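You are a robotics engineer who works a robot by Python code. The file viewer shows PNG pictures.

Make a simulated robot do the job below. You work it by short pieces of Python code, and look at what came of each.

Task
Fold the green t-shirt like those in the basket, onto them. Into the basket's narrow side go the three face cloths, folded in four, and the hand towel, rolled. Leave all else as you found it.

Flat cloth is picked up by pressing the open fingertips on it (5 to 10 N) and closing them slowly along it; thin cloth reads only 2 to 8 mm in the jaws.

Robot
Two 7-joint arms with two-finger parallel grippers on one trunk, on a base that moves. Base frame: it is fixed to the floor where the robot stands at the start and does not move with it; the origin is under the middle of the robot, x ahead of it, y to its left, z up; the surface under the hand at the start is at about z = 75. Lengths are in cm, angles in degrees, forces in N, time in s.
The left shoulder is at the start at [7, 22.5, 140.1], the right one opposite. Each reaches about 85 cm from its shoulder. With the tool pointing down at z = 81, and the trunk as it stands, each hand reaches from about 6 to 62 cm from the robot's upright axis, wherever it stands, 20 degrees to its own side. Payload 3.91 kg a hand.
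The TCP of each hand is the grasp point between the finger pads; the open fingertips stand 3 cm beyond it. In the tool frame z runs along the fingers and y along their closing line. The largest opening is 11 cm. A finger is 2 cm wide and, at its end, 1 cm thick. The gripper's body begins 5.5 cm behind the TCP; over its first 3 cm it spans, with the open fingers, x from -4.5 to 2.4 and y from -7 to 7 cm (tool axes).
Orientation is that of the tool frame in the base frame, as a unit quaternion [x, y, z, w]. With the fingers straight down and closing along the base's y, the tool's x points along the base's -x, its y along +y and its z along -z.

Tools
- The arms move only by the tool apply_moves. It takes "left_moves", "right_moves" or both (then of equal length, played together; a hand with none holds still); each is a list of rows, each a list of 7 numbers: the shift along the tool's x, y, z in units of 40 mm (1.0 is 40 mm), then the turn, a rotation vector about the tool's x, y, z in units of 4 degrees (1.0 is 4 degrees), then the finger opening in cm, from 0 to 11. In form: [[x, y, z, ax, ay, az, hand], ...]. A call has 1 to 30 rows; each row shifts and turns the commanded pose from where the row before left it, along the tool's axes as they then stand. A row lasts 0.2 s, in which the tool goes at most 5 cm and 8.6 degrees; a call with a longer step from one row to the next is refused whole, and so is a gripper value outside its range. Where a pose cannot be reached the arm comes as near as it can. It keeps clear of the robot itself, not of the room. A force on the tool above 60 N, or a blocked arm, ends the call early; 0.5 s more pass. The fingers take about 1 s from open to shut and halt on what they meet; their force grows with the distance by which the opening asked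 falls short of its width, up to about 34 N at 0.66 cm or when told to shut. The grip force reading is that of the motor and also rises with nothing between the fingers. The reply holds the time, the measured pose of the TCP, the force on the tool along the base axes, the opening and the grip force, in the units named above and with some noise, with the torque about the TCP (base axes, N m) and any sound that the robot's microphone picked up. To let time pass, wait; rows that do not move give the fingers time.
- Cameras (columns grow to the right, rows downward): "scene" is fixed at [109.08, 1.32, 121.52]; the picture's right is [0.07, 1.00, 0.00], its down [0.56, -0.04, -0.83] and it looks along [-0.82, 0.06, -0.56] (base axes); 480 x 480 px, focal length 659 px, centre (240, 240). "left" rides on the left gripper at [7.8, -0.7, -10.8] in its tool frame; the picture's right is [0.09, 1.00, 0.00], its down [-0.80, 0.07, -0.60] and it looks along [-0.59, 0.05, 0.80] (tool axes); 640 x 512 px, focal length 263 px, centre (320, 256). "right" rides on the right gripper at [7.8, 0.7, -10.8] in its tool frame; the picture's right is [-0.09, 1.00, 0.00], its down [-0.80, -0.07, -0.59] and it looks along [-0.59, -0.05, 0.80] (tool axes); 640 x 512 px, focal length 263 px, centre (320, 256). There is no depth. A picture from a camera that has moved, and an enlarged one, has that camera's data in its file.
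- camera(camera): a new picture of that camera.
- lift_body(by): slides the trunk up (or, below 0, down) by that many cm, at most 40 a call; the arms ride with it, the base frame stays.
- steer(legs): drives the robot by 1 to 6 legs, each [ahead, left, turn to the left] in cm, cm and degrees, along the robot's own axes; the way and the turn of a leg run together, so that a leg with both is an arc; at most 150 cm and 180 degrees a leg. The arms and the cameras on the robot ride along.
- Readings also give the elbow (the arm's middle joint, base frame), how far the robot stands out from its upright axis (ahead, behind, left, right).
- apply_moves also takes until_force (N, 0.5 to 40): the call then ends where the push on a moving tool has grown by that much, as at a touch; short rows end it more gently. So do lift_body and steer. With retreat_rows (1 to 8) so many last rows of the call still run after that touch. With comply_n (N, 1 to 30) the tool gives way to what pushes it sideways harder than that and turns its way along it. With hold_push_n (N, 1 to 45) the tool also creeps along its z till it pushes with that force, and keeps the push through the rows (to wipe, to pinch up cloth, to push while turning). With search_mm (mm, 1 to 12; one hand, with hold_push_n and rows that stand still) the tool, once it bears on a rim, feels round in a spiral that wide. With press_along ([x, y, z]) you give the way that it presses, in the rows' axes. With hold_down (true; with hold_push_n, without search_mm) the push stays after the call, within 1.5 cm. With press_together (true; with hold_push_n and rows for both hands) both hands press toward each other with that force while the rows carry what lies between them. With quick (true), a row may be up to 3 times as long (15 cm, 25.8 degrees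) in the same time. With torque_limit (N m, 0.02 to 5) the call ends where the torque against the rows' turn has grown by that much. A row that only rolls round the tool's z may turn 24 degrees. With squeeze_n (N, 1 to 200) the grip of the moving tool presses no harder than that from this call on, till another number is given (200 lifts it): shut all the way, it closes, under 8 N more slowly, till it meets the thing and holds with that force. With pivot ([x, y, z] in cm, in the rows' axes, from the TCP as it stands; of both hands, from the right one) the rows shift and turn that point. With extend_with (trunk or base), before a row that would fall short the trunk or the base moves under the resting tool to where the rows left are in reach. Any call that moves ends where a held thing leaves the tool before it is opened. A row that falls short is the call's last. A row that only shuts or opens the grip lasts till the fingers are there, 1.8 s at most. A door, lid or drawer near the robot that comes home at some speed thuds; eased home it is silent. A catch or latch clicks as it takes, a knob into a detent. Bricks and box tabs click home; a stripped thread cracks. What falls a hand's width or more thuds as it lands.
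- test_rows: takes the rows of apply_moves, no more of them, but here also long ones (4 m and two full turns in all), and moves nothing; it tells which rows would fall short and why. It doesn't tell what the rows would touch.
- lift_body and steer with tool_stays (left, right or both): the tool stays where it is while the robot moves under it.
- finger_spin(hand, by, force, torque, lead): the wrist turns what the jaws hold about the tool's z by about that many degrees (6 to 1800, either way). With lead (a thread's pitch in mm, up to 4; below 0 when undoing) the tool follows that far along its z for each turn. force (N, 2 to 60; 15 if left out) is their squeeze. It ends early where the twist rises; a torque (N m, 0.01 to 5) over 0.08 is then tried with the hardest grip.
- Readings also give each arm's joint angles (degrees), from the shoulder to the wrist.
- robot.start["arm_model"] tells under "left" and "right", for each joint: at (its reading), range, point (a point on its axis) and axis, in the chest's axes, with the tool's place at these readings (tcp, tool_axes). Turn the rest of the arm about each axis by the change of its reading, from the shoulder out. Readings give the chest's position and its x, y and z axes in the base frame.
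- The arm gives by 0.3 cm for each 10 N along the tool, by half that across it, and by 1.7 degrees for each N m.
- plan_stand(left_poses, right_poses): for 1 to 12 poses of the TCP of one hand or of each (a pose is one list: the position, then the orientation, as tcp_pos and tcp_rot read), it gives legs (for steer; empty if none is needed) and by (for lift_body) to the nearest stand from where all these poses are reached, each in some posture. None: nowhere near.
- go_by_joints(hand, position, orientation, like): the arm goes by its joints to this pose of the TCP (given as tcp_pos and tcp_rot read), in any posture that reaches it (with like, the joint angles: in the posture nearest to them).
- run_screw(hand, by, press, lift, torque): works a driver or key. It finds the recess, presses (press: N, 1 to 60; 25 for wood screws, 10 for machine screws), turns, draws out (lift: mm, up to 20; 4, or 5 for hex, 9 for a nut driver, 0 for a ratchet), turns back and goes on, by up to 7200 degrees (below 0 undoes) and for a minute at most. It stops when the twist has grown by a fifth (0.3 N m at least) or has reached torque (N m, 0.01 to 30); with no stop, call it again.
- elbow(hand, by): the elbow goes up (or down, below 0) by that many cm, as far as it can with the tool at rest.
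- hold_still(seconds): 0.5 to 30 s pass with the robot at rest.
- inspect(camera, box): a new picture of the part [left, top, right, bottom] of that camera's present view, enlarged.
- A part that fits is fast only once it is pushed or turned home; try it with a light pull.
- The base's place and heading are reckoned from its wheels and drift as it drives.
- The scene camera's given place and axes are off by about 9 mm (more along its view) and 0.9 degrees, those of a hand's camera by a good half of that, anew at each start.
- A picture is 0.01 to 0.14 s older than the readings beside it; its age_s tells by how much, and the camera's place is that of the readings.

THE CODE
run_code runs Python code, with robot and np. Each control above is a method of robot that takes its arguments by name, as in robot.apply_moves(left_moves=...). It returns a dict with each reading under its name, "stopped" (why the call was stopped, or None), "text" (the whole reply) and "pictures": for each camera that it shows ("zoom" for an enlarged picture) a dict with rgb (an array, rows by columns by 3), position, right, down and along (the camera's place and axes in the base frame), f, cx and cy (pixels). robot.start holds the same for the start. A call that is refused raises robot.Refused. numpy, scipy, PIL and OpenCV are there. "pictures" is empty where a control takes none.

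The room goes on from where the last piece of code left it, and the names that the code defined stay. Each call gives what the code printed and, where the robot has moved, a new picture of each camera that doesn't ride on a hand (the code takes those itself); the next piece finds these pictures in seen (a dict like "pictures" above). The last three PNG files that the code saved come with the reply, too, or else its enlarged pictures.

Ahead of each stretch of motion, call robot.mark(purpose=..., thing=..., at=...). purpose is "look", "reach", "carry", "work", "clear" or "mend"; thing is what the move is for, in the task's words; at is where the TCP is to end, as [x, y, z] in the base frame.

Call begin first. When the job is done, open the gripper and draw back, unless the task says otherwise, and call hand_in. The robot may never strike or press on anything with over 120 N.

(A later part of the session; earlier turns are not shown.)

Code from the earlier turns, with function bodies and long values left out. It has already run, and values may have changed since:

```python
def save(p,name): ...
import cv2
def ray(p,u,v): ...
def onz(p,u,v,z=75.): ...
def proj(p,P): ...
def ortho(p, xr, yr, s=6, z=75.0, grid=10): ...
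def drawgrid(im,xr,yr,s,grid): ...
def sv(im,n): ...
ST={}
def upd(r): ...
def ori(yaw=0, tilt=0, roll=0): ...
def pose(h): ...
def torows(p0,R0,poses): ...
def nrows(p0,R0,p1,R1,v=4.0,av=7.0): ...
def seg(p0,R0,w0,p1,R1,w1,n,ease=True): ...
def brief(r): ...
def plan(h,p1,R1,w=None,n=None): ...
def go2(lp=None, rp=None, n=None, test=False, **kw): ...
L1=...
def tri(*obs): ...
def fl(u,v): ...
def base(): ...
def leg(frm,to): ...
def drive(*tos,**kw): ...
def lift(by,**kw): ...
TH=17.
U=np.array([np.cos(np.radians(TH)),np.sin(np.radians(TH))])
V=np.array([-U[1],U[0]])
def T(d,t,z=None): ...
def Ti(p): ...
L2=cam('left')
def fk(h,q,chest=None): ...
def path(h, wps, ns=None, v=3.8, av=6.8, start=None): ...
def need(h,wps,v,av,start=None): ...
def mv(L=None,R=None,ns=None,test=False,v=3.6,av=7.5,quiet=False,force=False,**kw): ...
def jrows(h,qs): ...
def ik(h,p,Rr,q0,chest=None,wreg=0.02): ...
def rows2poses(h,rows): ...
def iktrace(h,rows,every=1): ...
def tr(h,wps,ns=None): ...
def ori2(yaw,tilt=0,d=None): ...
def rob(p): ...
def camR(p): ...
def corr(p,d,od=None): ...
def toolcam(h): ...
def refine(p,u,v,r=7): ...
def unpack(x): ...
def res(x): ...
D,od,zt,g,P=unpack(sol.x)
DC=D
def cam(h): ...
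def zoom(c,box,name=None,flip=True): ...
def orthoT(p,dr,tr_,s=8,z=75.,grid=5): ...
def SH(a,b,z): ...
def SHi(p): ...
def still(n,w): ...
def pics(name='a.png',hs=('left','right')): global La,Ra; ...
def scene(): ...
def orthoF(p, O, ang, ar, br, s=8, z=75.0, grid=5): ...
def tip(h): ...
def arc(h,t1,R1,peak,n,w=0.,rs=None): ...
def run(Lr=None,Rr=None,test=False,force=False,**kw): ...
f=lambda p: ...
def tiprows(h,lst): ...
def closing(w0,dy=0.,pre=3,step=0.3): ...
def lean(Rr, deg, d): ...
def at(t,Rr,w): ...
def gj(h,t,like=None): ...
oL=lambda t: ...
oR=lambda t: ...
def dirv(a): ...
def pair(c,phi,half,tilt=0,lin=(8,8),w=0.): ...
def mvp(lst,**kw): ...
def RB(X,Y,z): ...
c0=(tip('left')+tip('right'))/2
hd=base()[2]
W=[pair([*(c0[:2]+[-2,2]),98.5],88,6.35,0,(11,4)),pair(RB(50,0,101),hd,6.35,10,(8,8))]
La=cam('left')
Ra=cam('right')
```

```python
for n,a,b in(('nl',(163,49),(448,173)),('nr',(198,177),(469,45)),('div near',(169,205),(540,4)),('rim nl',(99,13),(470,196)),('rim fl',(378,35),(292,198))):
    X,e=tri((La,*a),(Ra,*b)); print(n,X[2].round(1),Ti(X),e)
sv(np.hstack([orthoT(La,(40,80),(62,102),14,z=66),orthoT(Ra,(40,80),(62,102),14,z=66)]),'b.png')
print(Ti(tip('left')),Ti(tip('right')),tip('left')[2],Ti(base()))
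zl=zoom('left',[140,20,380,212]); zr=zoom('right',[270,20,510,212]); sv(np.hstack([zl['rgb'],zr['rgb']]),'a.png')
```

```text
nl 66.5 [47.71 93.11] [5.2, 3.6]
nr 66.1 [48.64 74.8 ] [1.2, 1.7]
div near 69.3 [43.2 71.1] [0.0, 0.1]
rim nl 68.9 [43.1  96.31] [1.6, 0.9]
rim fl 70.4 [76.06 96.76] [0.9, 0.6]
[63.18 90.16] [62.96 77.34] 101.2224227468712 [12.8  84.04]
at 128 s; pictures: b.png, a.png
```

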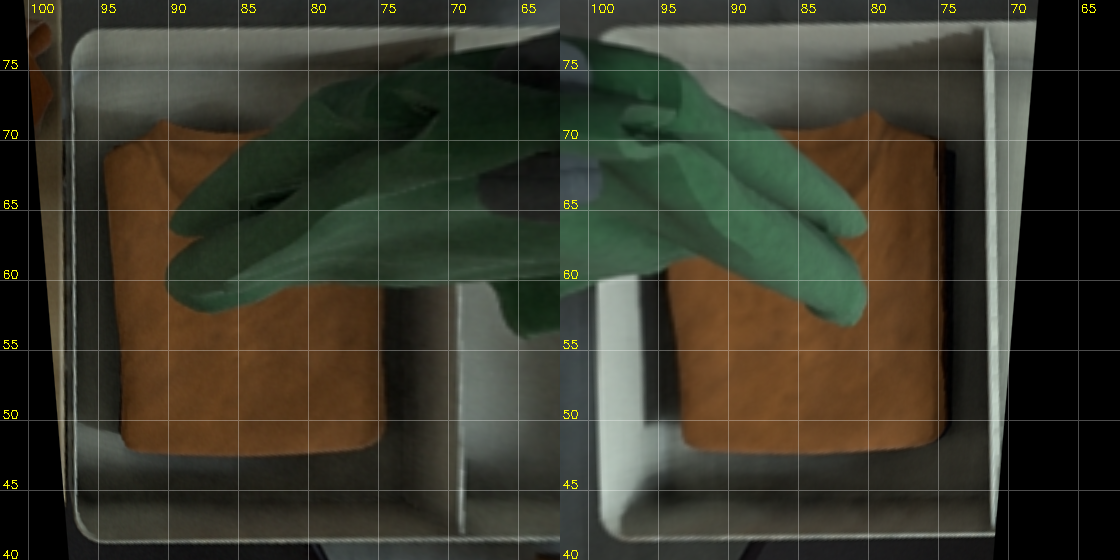

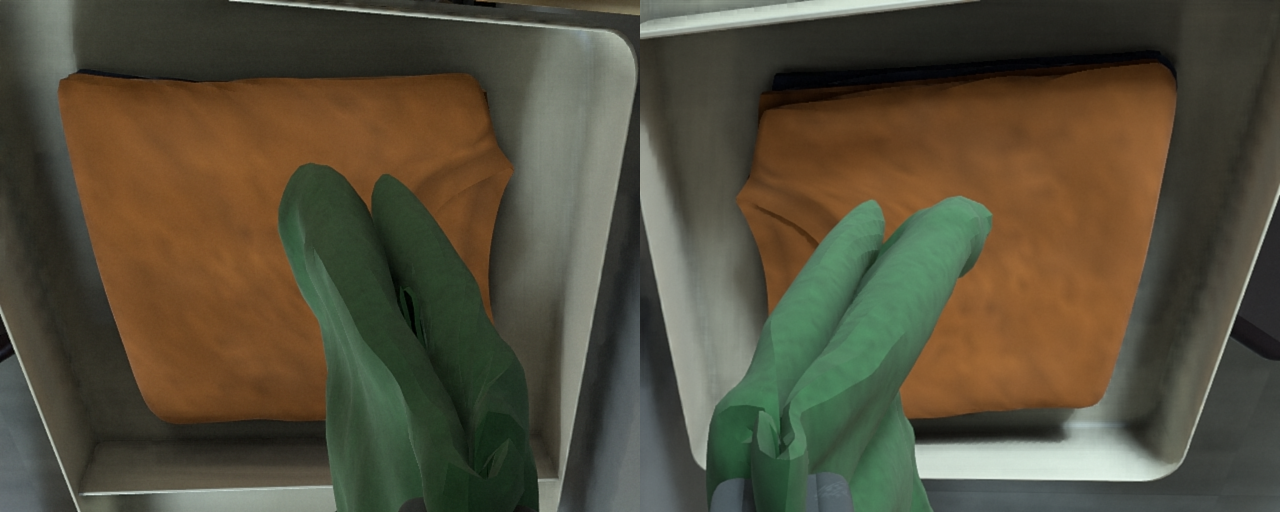

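```python
PH=TH+1.2
def PC(d,z): return T(d,84.0+(d-48)*0.021,z)
mvp([pair(PC(72.3,89.3),PH,6.4,20)],ns=[6])
La=cam('left');Ra=cam('right')
zl=zoom('left',[170,20,430,228]); zr=zoom('right',[220,20,480,228]); sv(np.hstack([zl['rgb'],zr['rgb']]),'a.png')
sv(np.hstack([orthoT(La,(45,85),(62,102),14,z=67.5),orthoT(Ra,(45,85),(62,102),14,z=67.5)]),'b.png')
```

```text
t=128.6 stop=stopped in row 4 (left hand): the arm was blocked (forearm on something outside); the commanded pose is now the measured one
 left p=[70.14, 116.31, 100.78] q=[0.601, 0.788, 0.047, 0.123] F=[-2.0, 0.0, -0.6] w=0.76 gf=26.6 j=[75.9, 27.3, -103.7, 85.6, -54.4, -17.1, 52.9]
 right p=[74.01, 103.38, 100.46] q=[0.803, -0.582, 0.011, -0.131] F=[2.0, 0.6, -0.2] w=0.78 gf=25.9 j=[8.0, -6.8, -14.4, 90.3, -0.9, -85.1, -75.9]
at 130 s; pictures: scene, a.png, b.png
```

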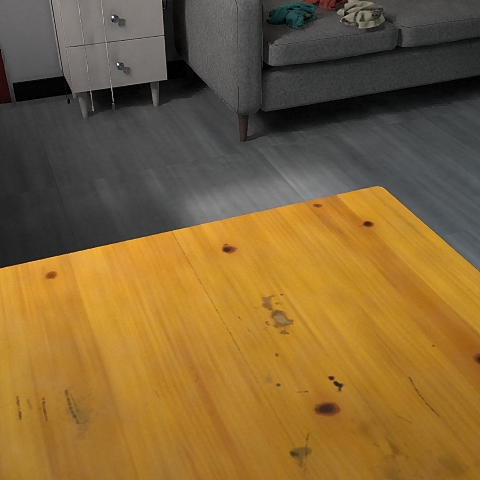

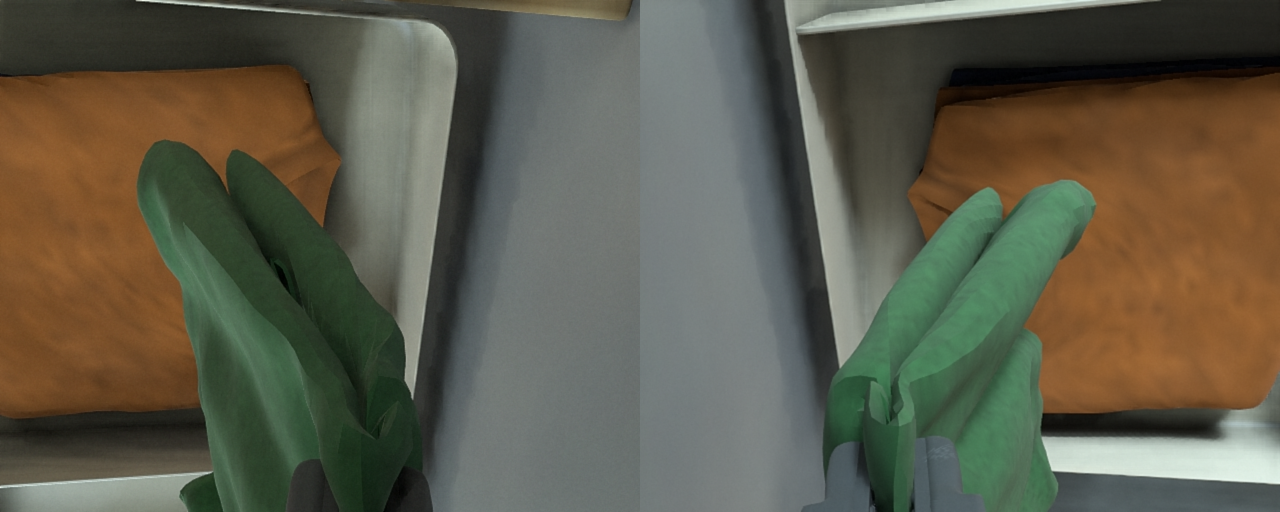

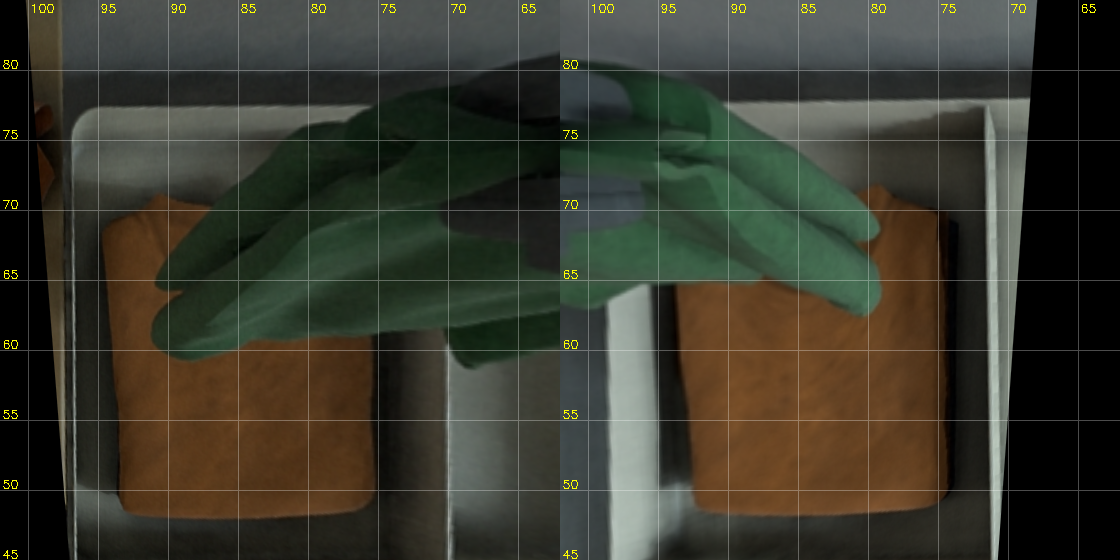

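```python
def ond(p,u,v,d):
    o,dd=ray(p,u,v); s=(d-Ti(o)[0])/np.dot(dd[:2],U); X=o+dd*s; return np.array([*Ti(X),X[2]])
L1c=corr(L1,DC['left'],od); L2c=corr(L2,DC['left'])
for uv in((583,380),(590,338),(595,372),(639,350),(639,385)): print(uv,[ond(L1c,*uv,d) for d in(60,70,80)])
for h in('left','right'):
    p,Rr,pts=fk(h,ST[h+'_joint angles']); print(h,[(*Ti(x).round(0),x[2].round(0)) for x in pts[3:]])
sv(np.hstack([La['rgb'],Ra['rgb']]),'a.png')
sv(np.hstack([cv2.resize(L1['rgb'][260:512,440:640],None,fx=3,fy=3)[::-1,::-1],cv2.resize(L2['rgb'][260:512,440:640],None,fx=3,fy=3)[::-1,::-1]]).copy(),'b.png')
```

```text
(583, 380) [array([ 60.  ,  69.82, 119.83]), array([ 70.  ,  82.87, 120.35]), array([ 80.  ,  95.91, 120.87])]
(590, 338) [array([ 60.  ,  74.44, 111.96]), array([ 70.  ,  88.51, 110.75]), array([ 80.  , 102.59, 109.53])]
(595, 372) [array([ 60.  ,  73.16, 118.33]), array([ 70.  ,  86.95, 118.52]), array([ 80.  , 100.74, 118.71])]
(639, 350) [array([ 60.  ,  86.01, 113.74]), array([ 70.  , 102.65, 112.91]), array([ 80.  , 119.28, 112.09])]
(639, 385) [array([ 60.  ,  82.84, 120.36]), array([ 70.  ,  98.77, 121.  ]), array([ 80.  , 114.7 , 121.64])]
left [(np.float64(47.0), np.float64(118.0), np.float64(137.0)), (np.float64(61.0), np.float64(96.0), np.float64(126.0)), (np.float64(61.0), np.float64(93.0), np.float64(119.0)), (np.float64(62.0), np.float64(93.0), np.float64(114.0))]
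right [(np.float64(26.0), np.float64(65.0), np.float64(115.0)), (np.float64(54.0), np.float64(73.0), np.float64(118.0)), (np.float64(61.0), np.float64(74.0), np.float64(119.0)), (np.float64(62.0), np.float64(75.0), np.float64(114.0))]
at 130 s; pictures: a.png, b.png
```

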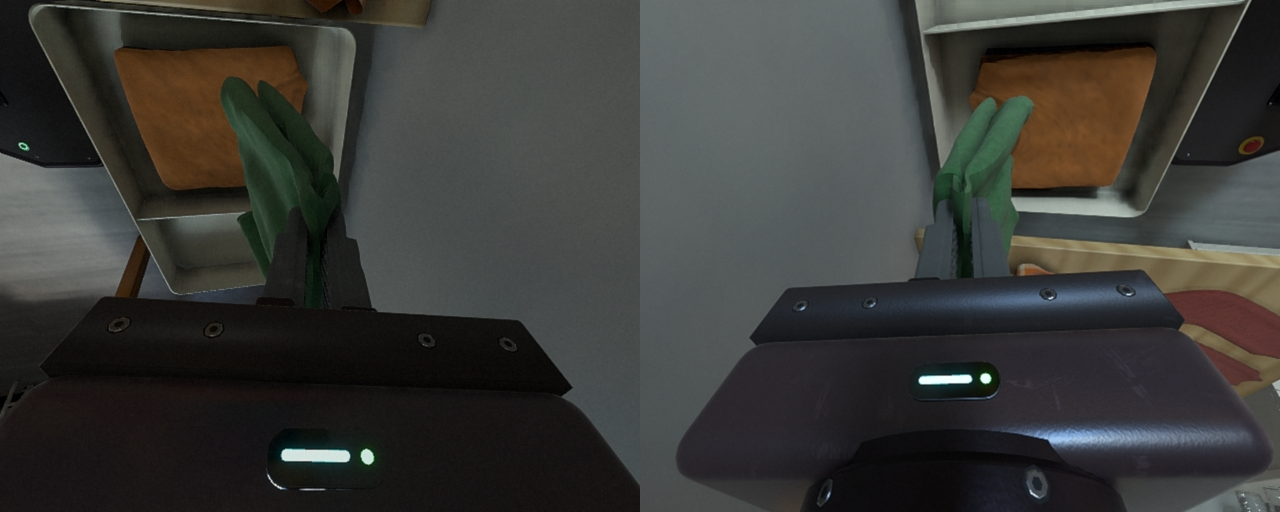

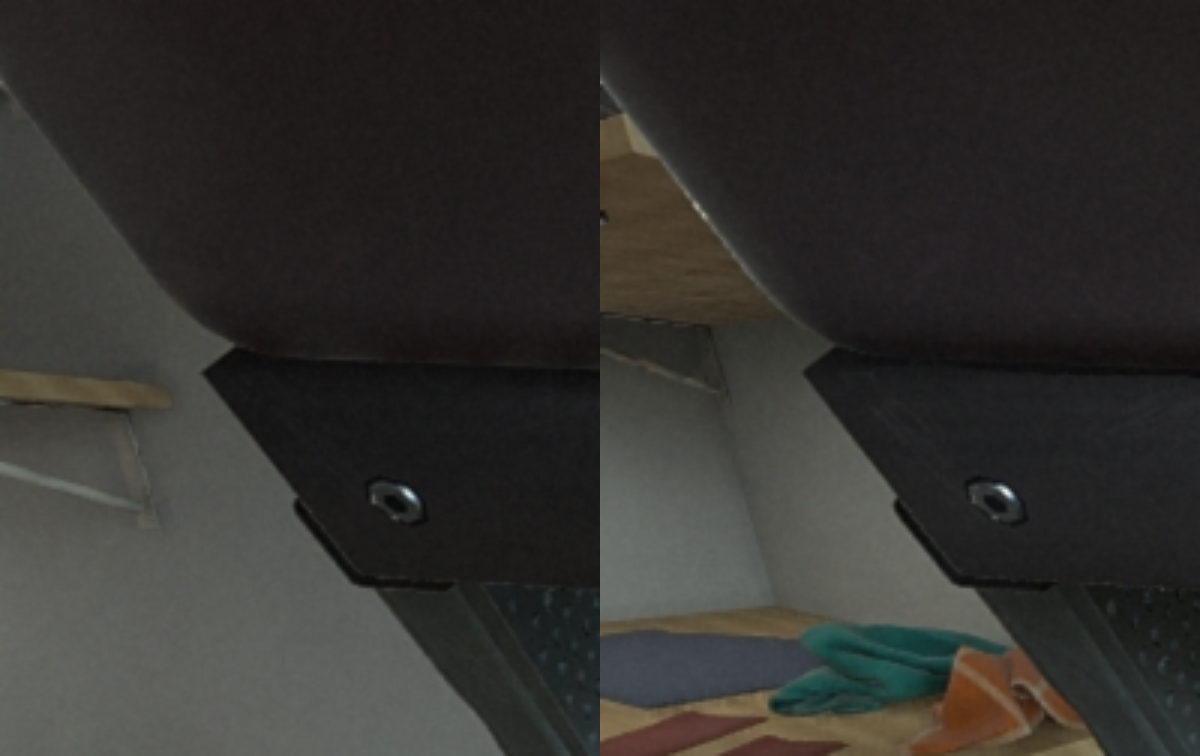

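```python
for uv in((630,468),(632,462),(603,404),(639,407)): print(uv,[(*Ti(onz(L2c,*uv,z)).round(1),z) for z in(119.5,121)])
X,e=tri((La,426,25),(Ra,277,233)); print('board corner',Ti(X),X[2],e)
X,e=tri((L1c,590,338),(L2c,600,380)); print('bracket foot',Ti(X),X[2],e)
X,e=tri((L1c,597,375),(L2c,604,404)); print('bracket top',Ti(X),X[2],e)
X,e=tri((L1c,543,234),(L2c,468,258)); print('board corner',Ti(X),X[2],e)
X,e=tri((L1c,418,166),(L2c,323,194)); print('basket far right bottom',Ti(X),X[2],e)
print(Ti(La['position']),La['position'][2])
zoom('right',[480,330,640,512],'a.png'); zoom('right',[260,200,480,300],'b.png'); zoom('left',[280,0,440,60],'c.png');
```

```text
(630, 468) [(np.float64(42.4), np.float64(90.5), 119.5), (np.float64(44.7), np.float64(97.4), 121)]
(632, 462) [(np.float64(43.4), np.float64(95.1), 119.5), (np.float64(45.8), np.float64(102.4), 121)]
(603, 404) [(np.float64(78.6), np.float64(192.0), 119.5), (np.float64(84.5), np.float64(209.0), 121)]
(639, 407) [(np.float64(70.0), np.float64(199.6), 119.5), (np.float64(75.0), np.float64(217.4), 121)]
board corner [80.77 98.26] 77.11877846770103 [3.9, 2.1]
bracket foot [22.92 25.65] 110.48004631177115 [132.9, 747.6]
bracket top [21.07 22.05] 111.17099458861415 [190.8, 1730.7]
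board corner [24.76 26.74] 106.29844422406406 [73.4, 198.4]
basket far right bottom [68.82 46.2 ] 67.62106267604106 [0.9, 1.0]
[62.88 99.42] 109.34631654673416
at 131 s; pictures: a.png, b.png, c.png
```

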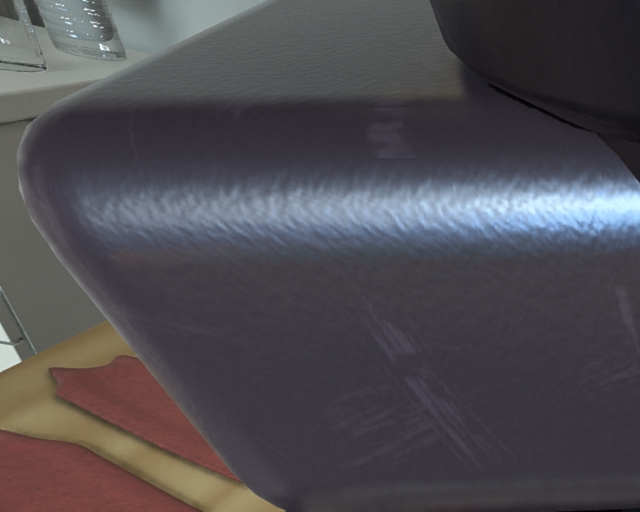

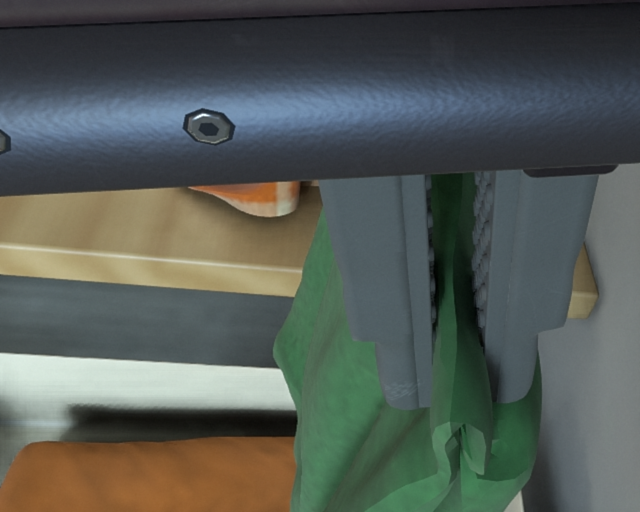

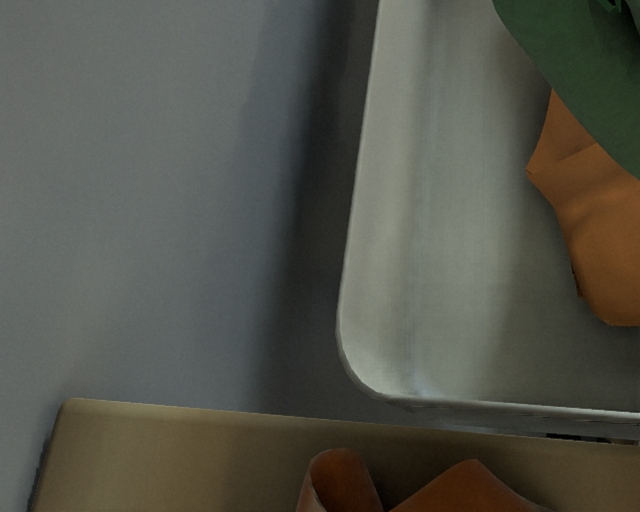

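```python
print([k for k in ST if 'sound' in k or 'hear' in k], [ST[k] for k in ST if 'sound' in k])
_brief=brief
def brief(r):
    _brief(r)
    for l in r['text'].split('\n'):
        if any(s in l.lower() for s in('sound','heard','thud','click','micro')): print('  !!',l)
robot.mark(purpose='mend',thing='green t-shirt',at=list(T(52,70,104)))
mvp([pair(T(63.0,83.7,101.3),TH,6.4,10)],ns=[3])
drive([*T(1,69.5),TH])
r=upd(robot.elbow(hand='left',by=-25)); brief(r)
def arms():
    for h in('left','right'):
        p,Rr,pts=fk(h,ST[h+'_joint angles']); print(h,[[*Ti(x).round(0).tolist(),round(float(x[2]))] for x in pts[3:]],'tip',Ti(tip(h)),tip(h)[2].round(1))
arms(); pics()
```

```text
[] []
t=132.5 stop=None
 left p=[67.53, 115.29, 104.24] q=[0.595, 0.796, 0.031, 0.108] F=[-0.9, 1.8, -1.0] w=0.76 gf=26.4 j=[78.3, 29.6, -100.7, 93.5, -61.9, -16.6, 60.1]
 right p=[71.48, 102.31, 104.26] q=[0.802, -0.587, -0.004, -0.113] F=[1.4, 0.3, 0.2] w=0.78 gf=26.7 j=[5.5, -7.0, -14.9, 99.4, -1.0, -94.5, -75.0]
t=134.8 stop=None
 left p=[60.12, 97.85, 104.27] q=[0.593, 0.797, 0.031, 0.107] F=[-0.3, 1.1, -1.7] w=0.76 gf=26.4 j=[78.3, 29.6, -100.7, 93.5, -61.9, -16.7, 60.2]
 right p=[64.16, 84.9, 104.27] q=[0.803, -0.586, -0.005, -0.113] F=[-0.5, 0.0, -1.0] w=0.78 gf=26.2 j=[5.5, -7.0, -14.8, 99.3, -1.0, -94.5, -75.0]
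 base [14.63, 76.98, 17.0] out [54.0, 26.0, 43.0, 29.0]
t=136.4 stop=None
 left p=[60.16, 97.97, 104.23] q=[0.593, 0.797, 0.03, 0.107] F=[-1.3, 0.9, -1.3] w=0.76 gf=27.2 j=[48.7, 26.3, -59.4, 88.9, -82.5, -39.4, 45.2]
 right p=[64.2, 85.05, 104.2] q=[0.803, -0.586, -0.005, -0.113] F=[0.4, -0.8, -1.3] w=0.78 gf=26.2 j=[5.5, -7.0, -14.9, 99.4, -1.0, -94.5, -75.0]
left [[30.0, 104.0, 126], [49.0, 83.0, 129], [47.0, 79.0, 123], [48.0, 78.0, 118]] tip [50.9  75.69] 101.3
right [[13.0, 51.0, 115], [40.0, 58.0, 121], [47.0, 60.0, 123], [48.0, 61.0, 118]] tip [50.98 62.99] 101.3
at 137 s; pictures: scene, a.png
```

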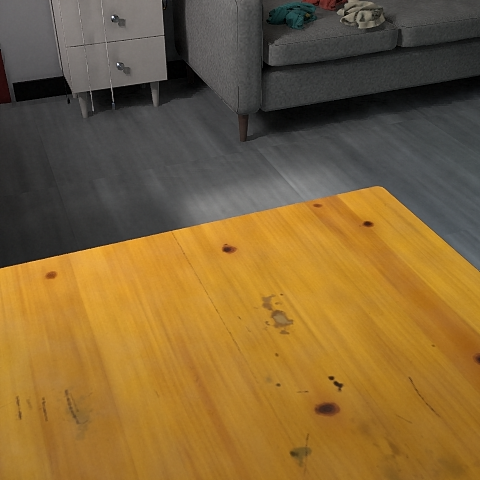

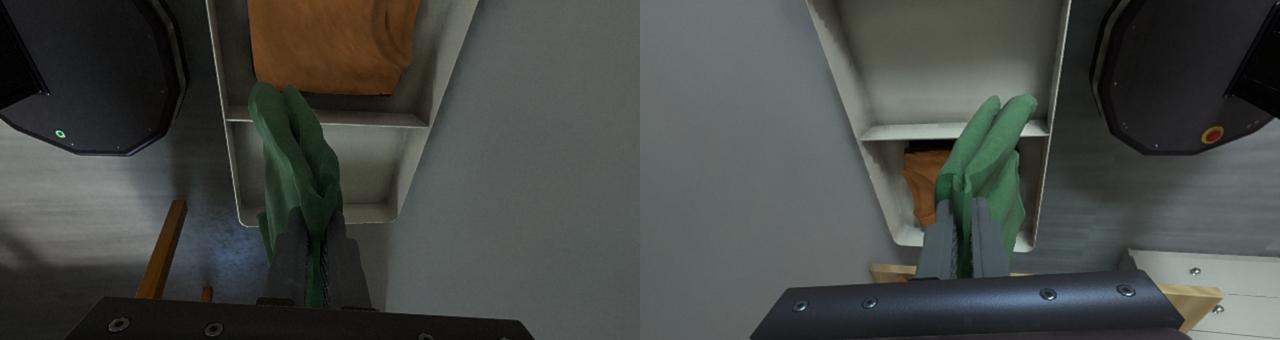

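```python
mvp([pair(T(53,72,94),TH,6.4,33,(5,11))],ns=[5]); arms()
r=upd(robot.elbow(hand='left',by=-15)); brief(r); arms()
```

```text
t=138.7 stop=None
 left p=[60.36, 100.75, 96.56] q=[0.581, 0.762, 0.201, 0.204] F=[0.5, -0.5, 0.3] w=0.76 gf=26.8 j=[42.6, 38.6, -80.7, 96.2, -25.7, -50.9, 14.5]
 right p=[64.38, 87.64, 96.48] q=[0.784, -0.545, 0.095, -0.282] F=[2.8, 2.9, 0.6] w=0.78 gf=26.5 j=[-3.1, 3.0, -25.7, 94.4, 4.3, -55.6, -71.6]
left [[25.0, 109.0, 126], [40.0, 86.0, 117], [41.0, 80.0, 113], [44.0, 80.0, 108]] tip [53.   78.42] 94.1
right [[8.0, 46.0, 114], [34.0, 59.0, 112], [41.0, 61.0, 112], [44.0, 62.0, 108]] tip [53.   65.56] 94.0
t=140.7 stop=None
 left p=[60.32, 100.62, 96.49] q=[0.581, 0.761, 0.202, 0.204] F=[0.2, 0.1, -1.0] w=0.76 gf=26.7 j=[-1.0, 13.2, -29.6, 97.1, 3.9, -58.5, -62.0]
 right p=[64.32, 87.55, 96.52] q=[0.784, -0.545, 0.094, -0.282] F=[2.7, 3.5, 0.5] w=0.78 gf=26.0 j=[-3.0, 2.9, -25.7, 94.4, 4.3, -55.9, -71.6]
left [[9.0, 98.0, 115], [34.0, 84.0, 112], [41.0, 80.0, 113], [44.0, 80.0, 108]] tip [52.93 78.31] 94.0
right [[8.0, 46.0, 114], [34.0, 59.0, 112], [41.0, 61.0, 112], [44.0, 62.0, 108]] tip [52.91 65.49] 94.1
at 141 s; pictures: scene
```

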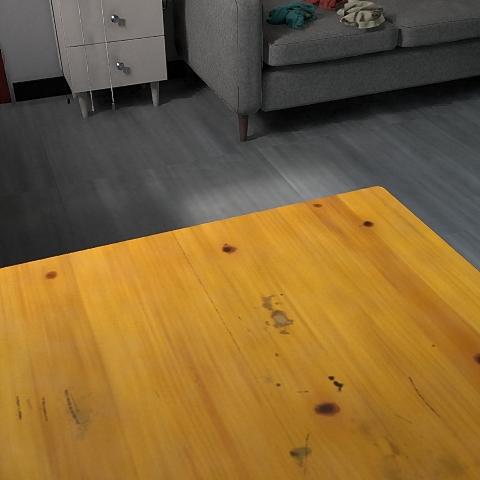

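```python
Rprev=Ra
robot.mark(purpose='carry',thing='green t-shirt',at=list(T(49,90,72)))
drive([*T(12,76),TH]); arms()
La=cam('left');Ra=cam('right'); sv(np.hstack([La['rgb'],Ra['rgb']]),'a.png')
sv(np.hstack([orthoT(La,(20,85),(60,110),10,z=66.3),orthoT(Ra,(20,85),(60,110),10,z=66.3)]),'b.png')
for z in(75,77,79): print(z,Ti(onz(Rprev,582,292,z)),Ti(onz(Rprev,232,267,z)))
```

```text
t=143.0 stop=None
 left p=[69.21, 110.44, 96.48] q=[0.581, 0.761, 0.203, 0.204] F=[0.2, 0.2, -0.5] w=0.76 gf=26.4 j=[-0.9, 13.5, -29.9, 97.2, 4.1, -58.5, -61.8]
 right p=[73.17, 97.38, 96.51] q=[0.784, -0.545, 0.095, -0.282] F=[2.8, 1.6, 0.2] w=0.78 gf=26.2 j=[-3.1, 2.9, -25.7, 94.6, 4.3, -55.9, -71.6]
 base [23.96, 87.0, 16.7] out [53.0, 26.0, 36.0, 29.0]
left [[21.0, 105.0, 115], [45.0, 90.0, 112], [52.0, 87.0, 112], [55.0, 87.0, 108]] tip [64.31 85.11] 94.0
right [[19.0, 53.0, 114], [45.0, 65.0, 112], [52.0, 68.0, 112], [55.0, 69.0, 108]] tip [64.25 72.3 ] 94.0
75 [ 6.53 98.87] [ 81.27 100.16]
77 [ 8.67 96.54] [79.57 97.77]
79 [10.81 94.21] [77.88 95.37]
at 144 s; pictures: scene, a.png, b.png
```

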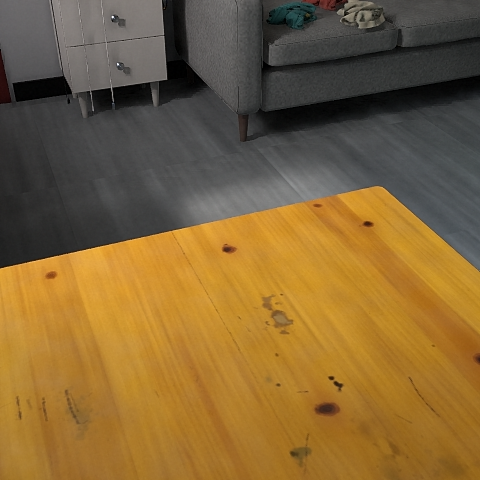

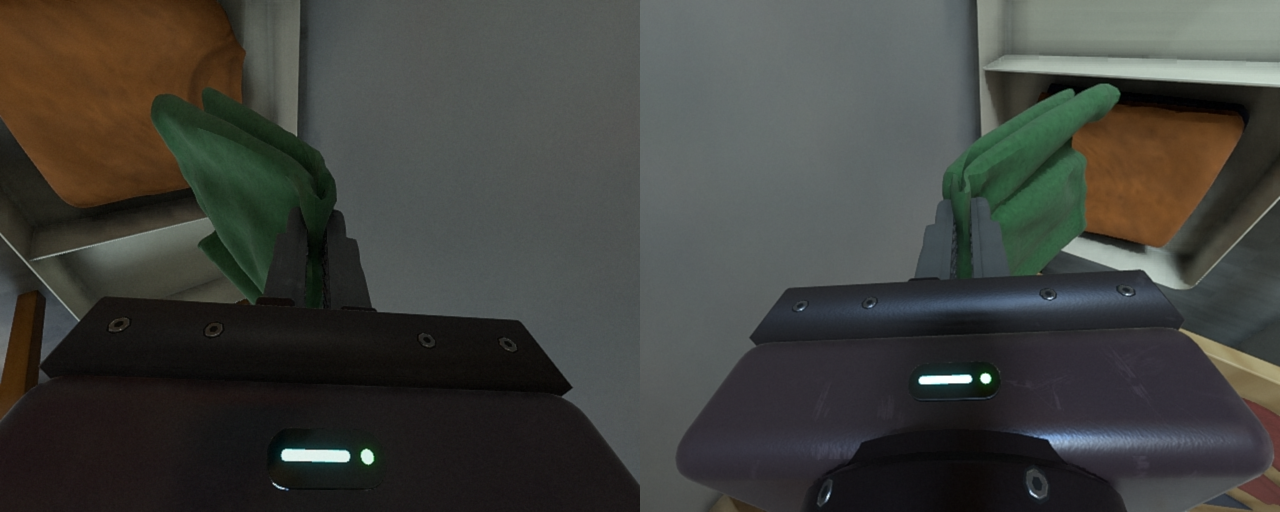

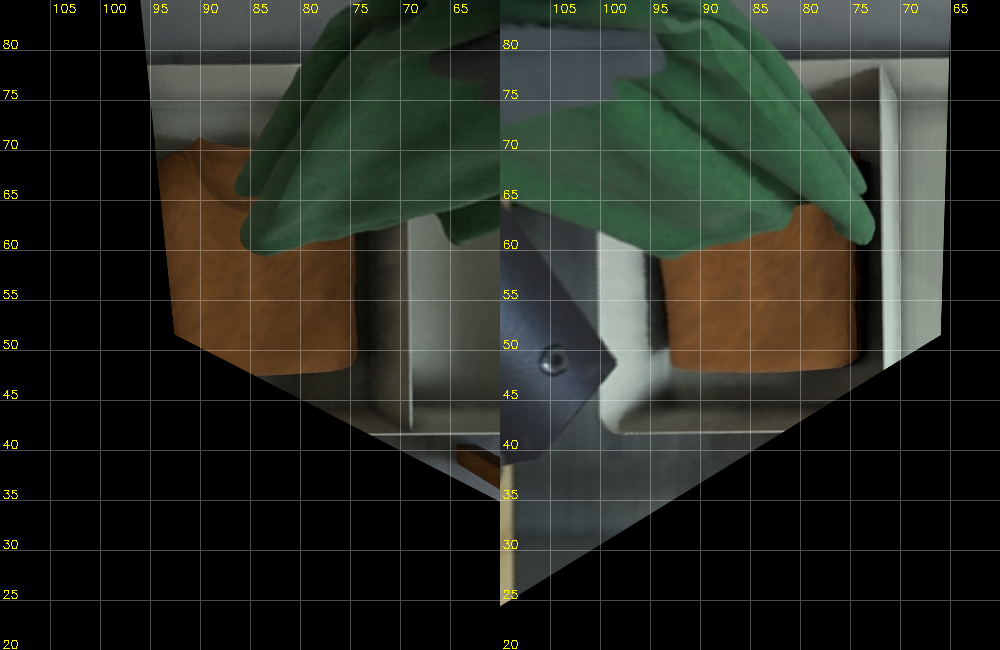

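```python
def PC(d,z): return T(d,83.9+(d-48)*0.021,z)
LIN=(-2,17)
mvp([pair(PC(68,93.3),PH,6.4,32,(0,15)),pair(PC(72,89.5),PH,6.4,30,LIN)],ns=[3,3]); arms()
La=cam('left');Ra=cam('right')
zl=zoom('left',[100,0,400,240]); zr=zoom('right',[240,0,540,240]); sv(np.hstack([zl['rgb'],zr['rgb']]),'a.png')
sv(np.hstack([orthoT(La,(45,85),(62,102),14,z=67.5),orthoT(Ra,(45,85),(62,102),14,z=67.5)]),'b.png')
```

```text
t=148.0 stop=None
 left p=[75.17, 117.72, 92.06] q=[0.563, 0.785, 0.219, 0.138] F=[1.5, -1.0, 1.2] w=0.76 gf=26.7 j=[13.2, 10.3, -27.8, 74.6, 2.6, -56.1, -61.5]
 right p=[79.44, 104.85, 91.9] q=[0.796, -0.53, 0.035, -0.29] F=[1.0, 2.3, 0.5] w=0.78 gf=26.2 j=[15.3, -7.8, -18.3, 63.2, -7.6, -46.6, -69.9]
left [[28.0, 103.0, 116], [54.0, 92.0, 110], [61.0, 90.0, 109], [63.0, 90.0, 104]] tip [72.   90.73] 89.5
right [[29.0, 58.0, 116], [55.0, 68.0, 109], [62.0, 71.0, 108], [64.0, 73.0, 103]] tip [72.24 77.94] 89.4
at 149 s; pictures: scene, a.png, b.png
```

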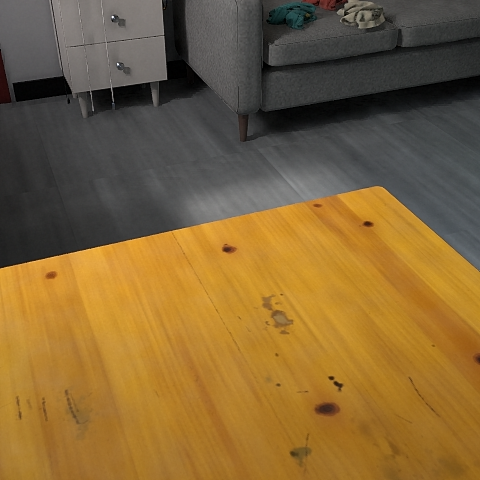

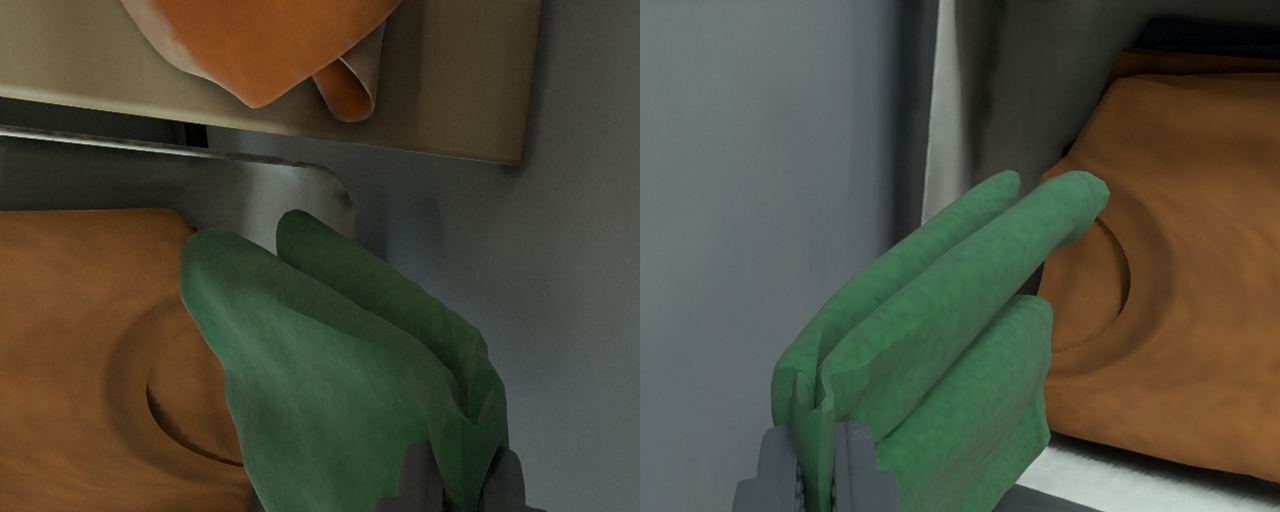

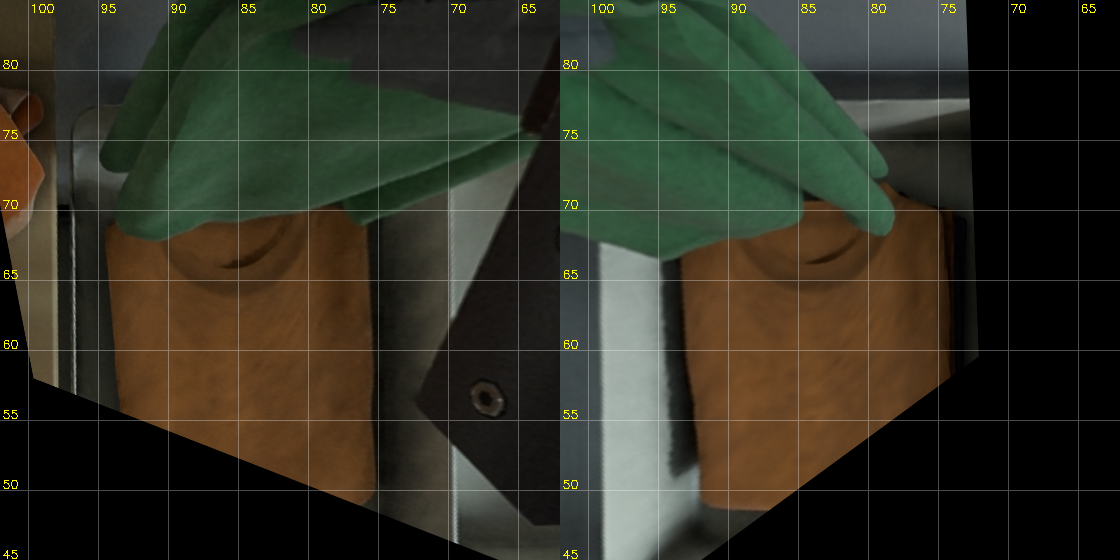

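```python
def PC(d,z): return T(d,83.5+(d-48)*0.005,z)
pr=[(72.9,88.2,30),(72.3,86.6,30),(70.3,85.2,30),(67.5,83.3,30),(64.6,81,29),(61.6,78.4,28),(58.8,75.9,27)]
mvp([pair(PC(d,z),PH,6.45,t,LIN) for d,z,t in pr],ns=[2,2,2,2,2,2,2]); arms()
La=cam('left');Ra=cam('right'); sv(np.hstack([La['rgb'][:340],Ra['rgb'][:340]]),'a.png')
sv(np.hstack([orthoT(La,(45,85),(62,102),14,z=67.5),orthoT(Ra,(45,85),(62,102),14,z=67.5)]),'b.png')
```

```text
t=152.6 stop=None
 left p=[62.65, 113.15, 78.53] q=[0.567, 0.788, 0.203, 0.125] F=[0.2, 0.4, 0.5] w=0.76 gf=26.8 j=[0.7, 11.4, -36.6, 66.7, 12.4, -39.6, -59.2]
 right p=[67.03, 100.19, 78.43] q=[0.799, -0.535, 0.019, -0.272] F=[1.2, 2.1, 0.2] w=0.78 gf=26.6 j=[2.1, -4.5, -23.7, 56.5, -3.6, -29.0, -70.0]
left [[21.0, 103.0, 114], [42.0, 91.0, 99], [48.0, 89.0, 95], [51.0, 89.0, 91]] tip [58.58 90.03] 75.9
right [[22.0, 57.0, 114], [43.0, 67.0, 98], [49.0, 70.0, 95], [51.0, 72.0, 90]] tip [58.88 77.12] 75.9
at 153 s; pictures: scene, a.png, b.png
```

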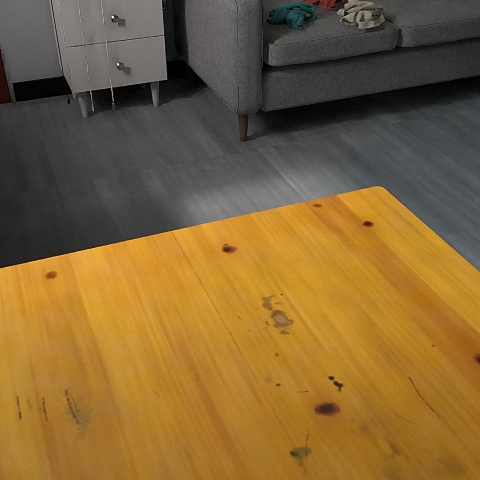

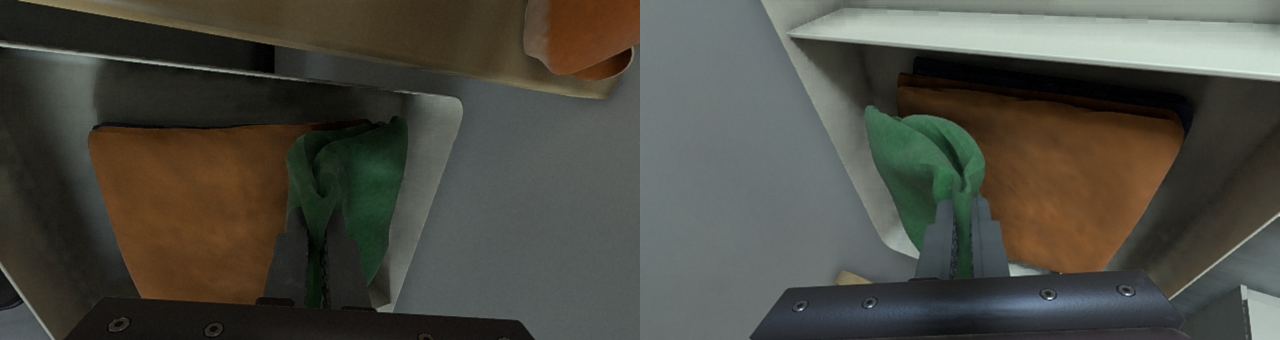

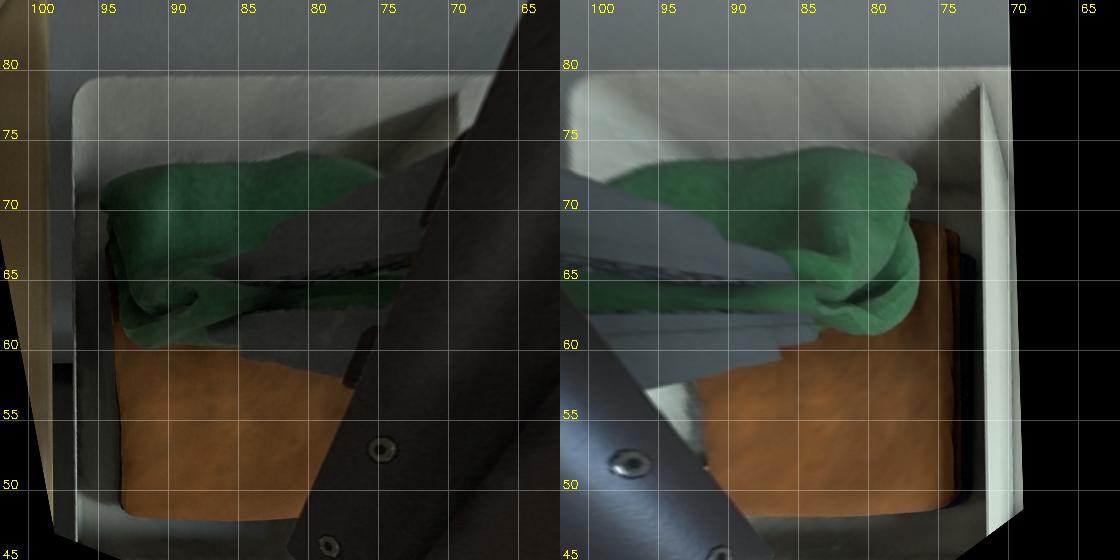

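```python
zl=zoom('left',[270,90,440,226]); zr=zoom('right',[200,90,370,226]); sv(np.hstack([zl['rgb'],zr['rgb']]),'a.png')
```

```text
at 155 s; pictures: a.png
```

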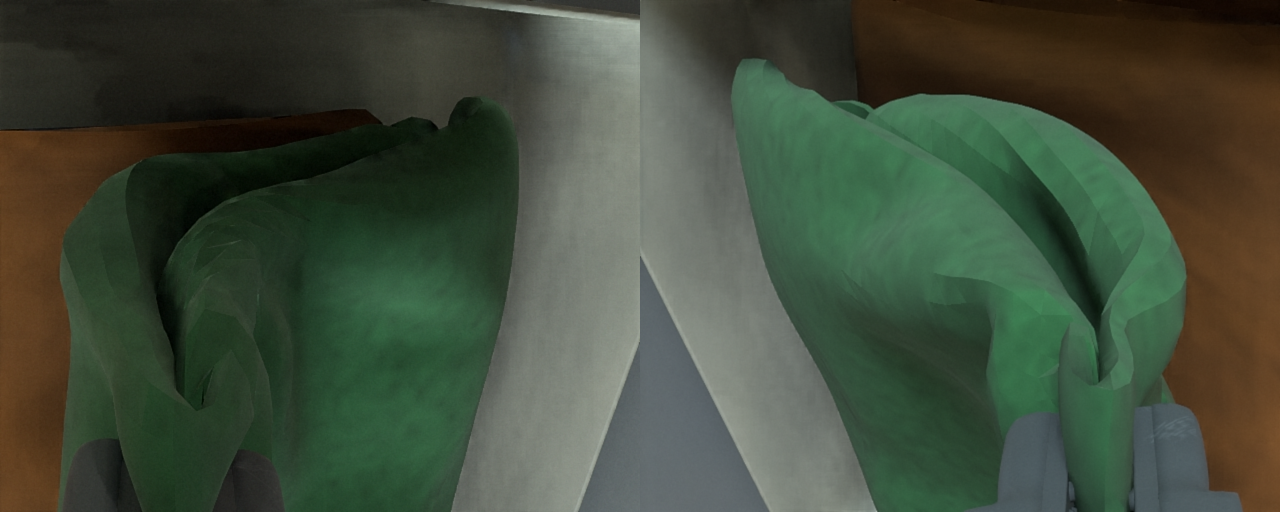

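```python
pr=[(55.6,74.8,26),(53,73.3,25),(51,71.6,24),(50.2,70.2,23)]
mvp([pair(PC(d,z)+[*(V*0.3),0],PH,6.5,t,LIN) for d,z,t in pr],ns=[2,2,2,2]); arms()
La=cam('left');Ra=cam('right'); sv(np.hstack([La['rgb'][:340],Ra['rgb'][:340]]),'a.png')
sv(np.hstack([orthoT(La,(40,80),(62,102),14,z=68),orthoT(Ra,(40,80),(62,102),14,z=68)]),'b.png')
```

```text
t=156.5 stop=None
 left p=[54.64, 110.96, 73.08] q=[0.571, 0.797, 0.17, 0.102] F=[0.8, -1.7, 1.5] w=0.76 gf=26.7 j=[-5.1, 11.2, -38.7, 62.3, 13.6, -34.6, -57.0]
 right p=[58.96, 97.89, 72.88] q=[0.801, -0.545, -0.001, -0.246] F=[1.3, 1.4, 1.1] w=0.78 gf=26.7 j=[-3.5, -5.1, -24.8, 51.1, -1.6, -22.4, -70.6]
left [[18.0, 103.0, 114], [35.0, 91.0, 95], [41.0, 89.0, 91], [43.0, 90.0, 86]] tip [50.05 90.27] 70.3
right [[19.0, 57.0, 114], [37.0, 68.0, 94], [42.0, 71.0, 90], [44.0, 72.0, 85]] tip [50.32 77.28] 70.2
at 157 s; pictures: scene, a.png, b.png
```

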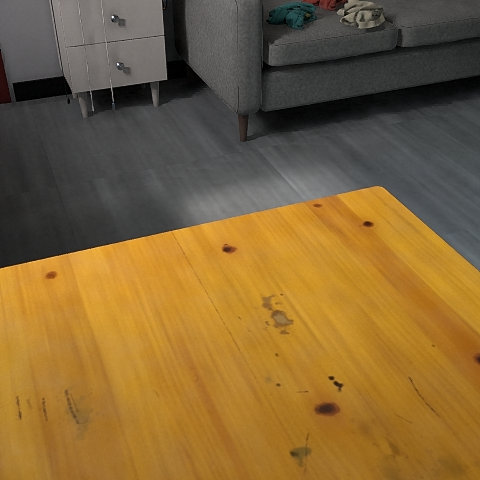

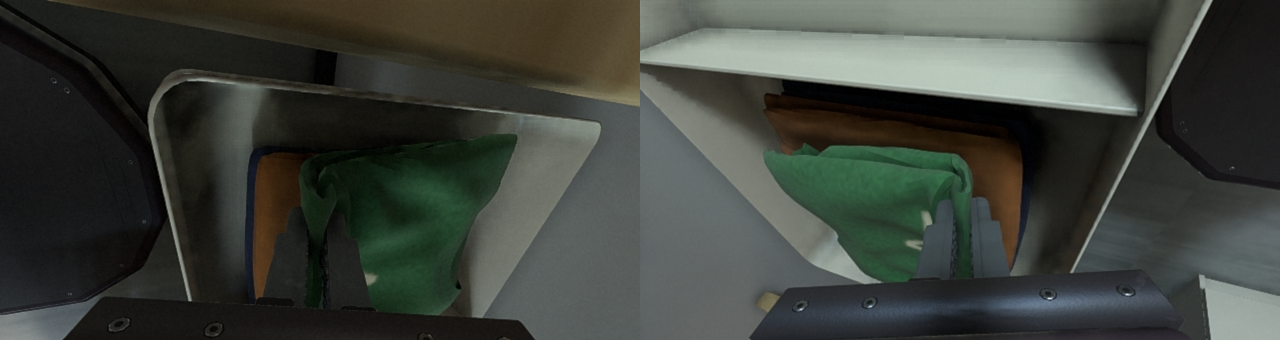

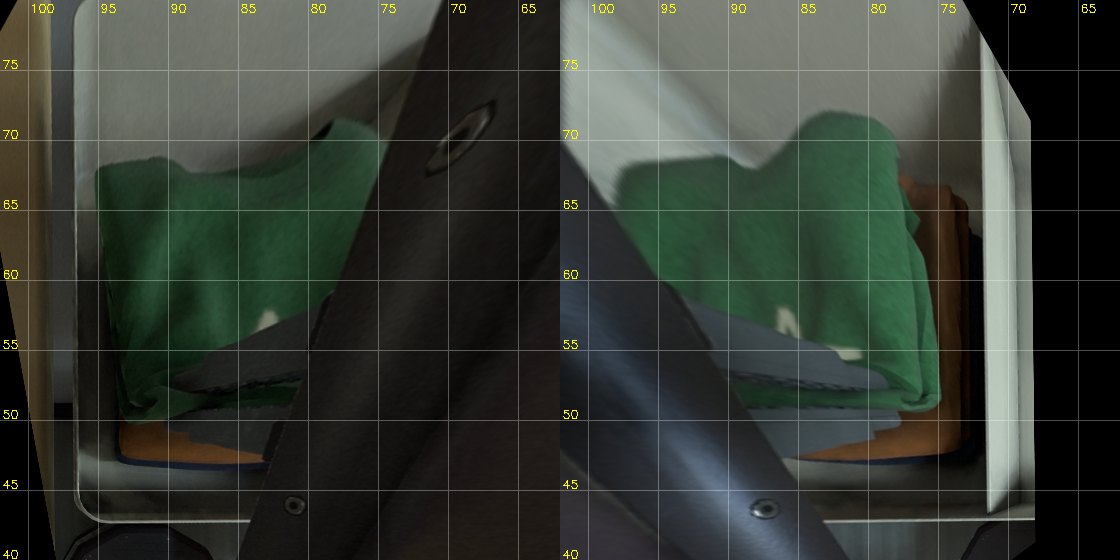

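```python
def PC2(d,z): return PC(d,z)+[*(V*0.3),0]
robot.mark(purpose='clear',thing='green t-shirt',at=list(T(52,90,88)))
lst=[pair(PC2(50.0,69.2),PH,6.6,23,LIN,0),pair(PC2(49.3,69.6),PH,6.6,23,LIN,3.2),pair(PC2(49.0,69.8),PH,6.6,23,LIN,3.2),pair(PC2(47.5,71.5),PH,6.6,21,LIN,3.2),pair(PC2(47,76),PH,6.6,15,LIN,3.2),pair(T(54,82,86),PH,7.5,5,(2,13),5)]
mvp(lst,ns=[1,2,2,2,2,4]); arms()
La=cam('left');Ra=cam('right'); sv(np.hstack([La['rgb'][:340],Ra['rgb'][:340]]),'a.png')
sv(np.hstack([orthoT(La,(40,80),(62,102),14,z=68),orthoT(Ra,(40,80),(62,102),14,z=68)]),'b.png')
```

```text
t=161.3 stop=None
 left p=[59.34, 111.9, 88.94] q=[0.587, 0.808, 0.024, 0.038] F=[-1.8, -0.2, -0.9] w=4.96 gf=0.1 j=[-6.5, 4.0, -13.6, 90.8, -13.4, -78.0, -61.5]
 right p=[64.33, 96.9, 88.85] q=[0.808, -0.576, -0.069, -0.101] F=[3.7, -0.1, -0.1] w=4.97 gf=0.0 j=[-4.3, -7.8, -14.9, 83.8, -11.6, -73.7, -66.9]
left [[18.0, 100.0, 114], [45.0, 94.0, 109], [52.0, 90.0, 108], [52.0, 90.0, 102]] tip [53.92 89.57] 86.0
right [[19.0, 58.0, 114], [46.0, 66.0, 108], [52.0, 69.0, 107], [53.0, 71.0, 102]] tip [54.28 74.55] 85.9
at 161 s; pictures: scene, a.png, b.png
```

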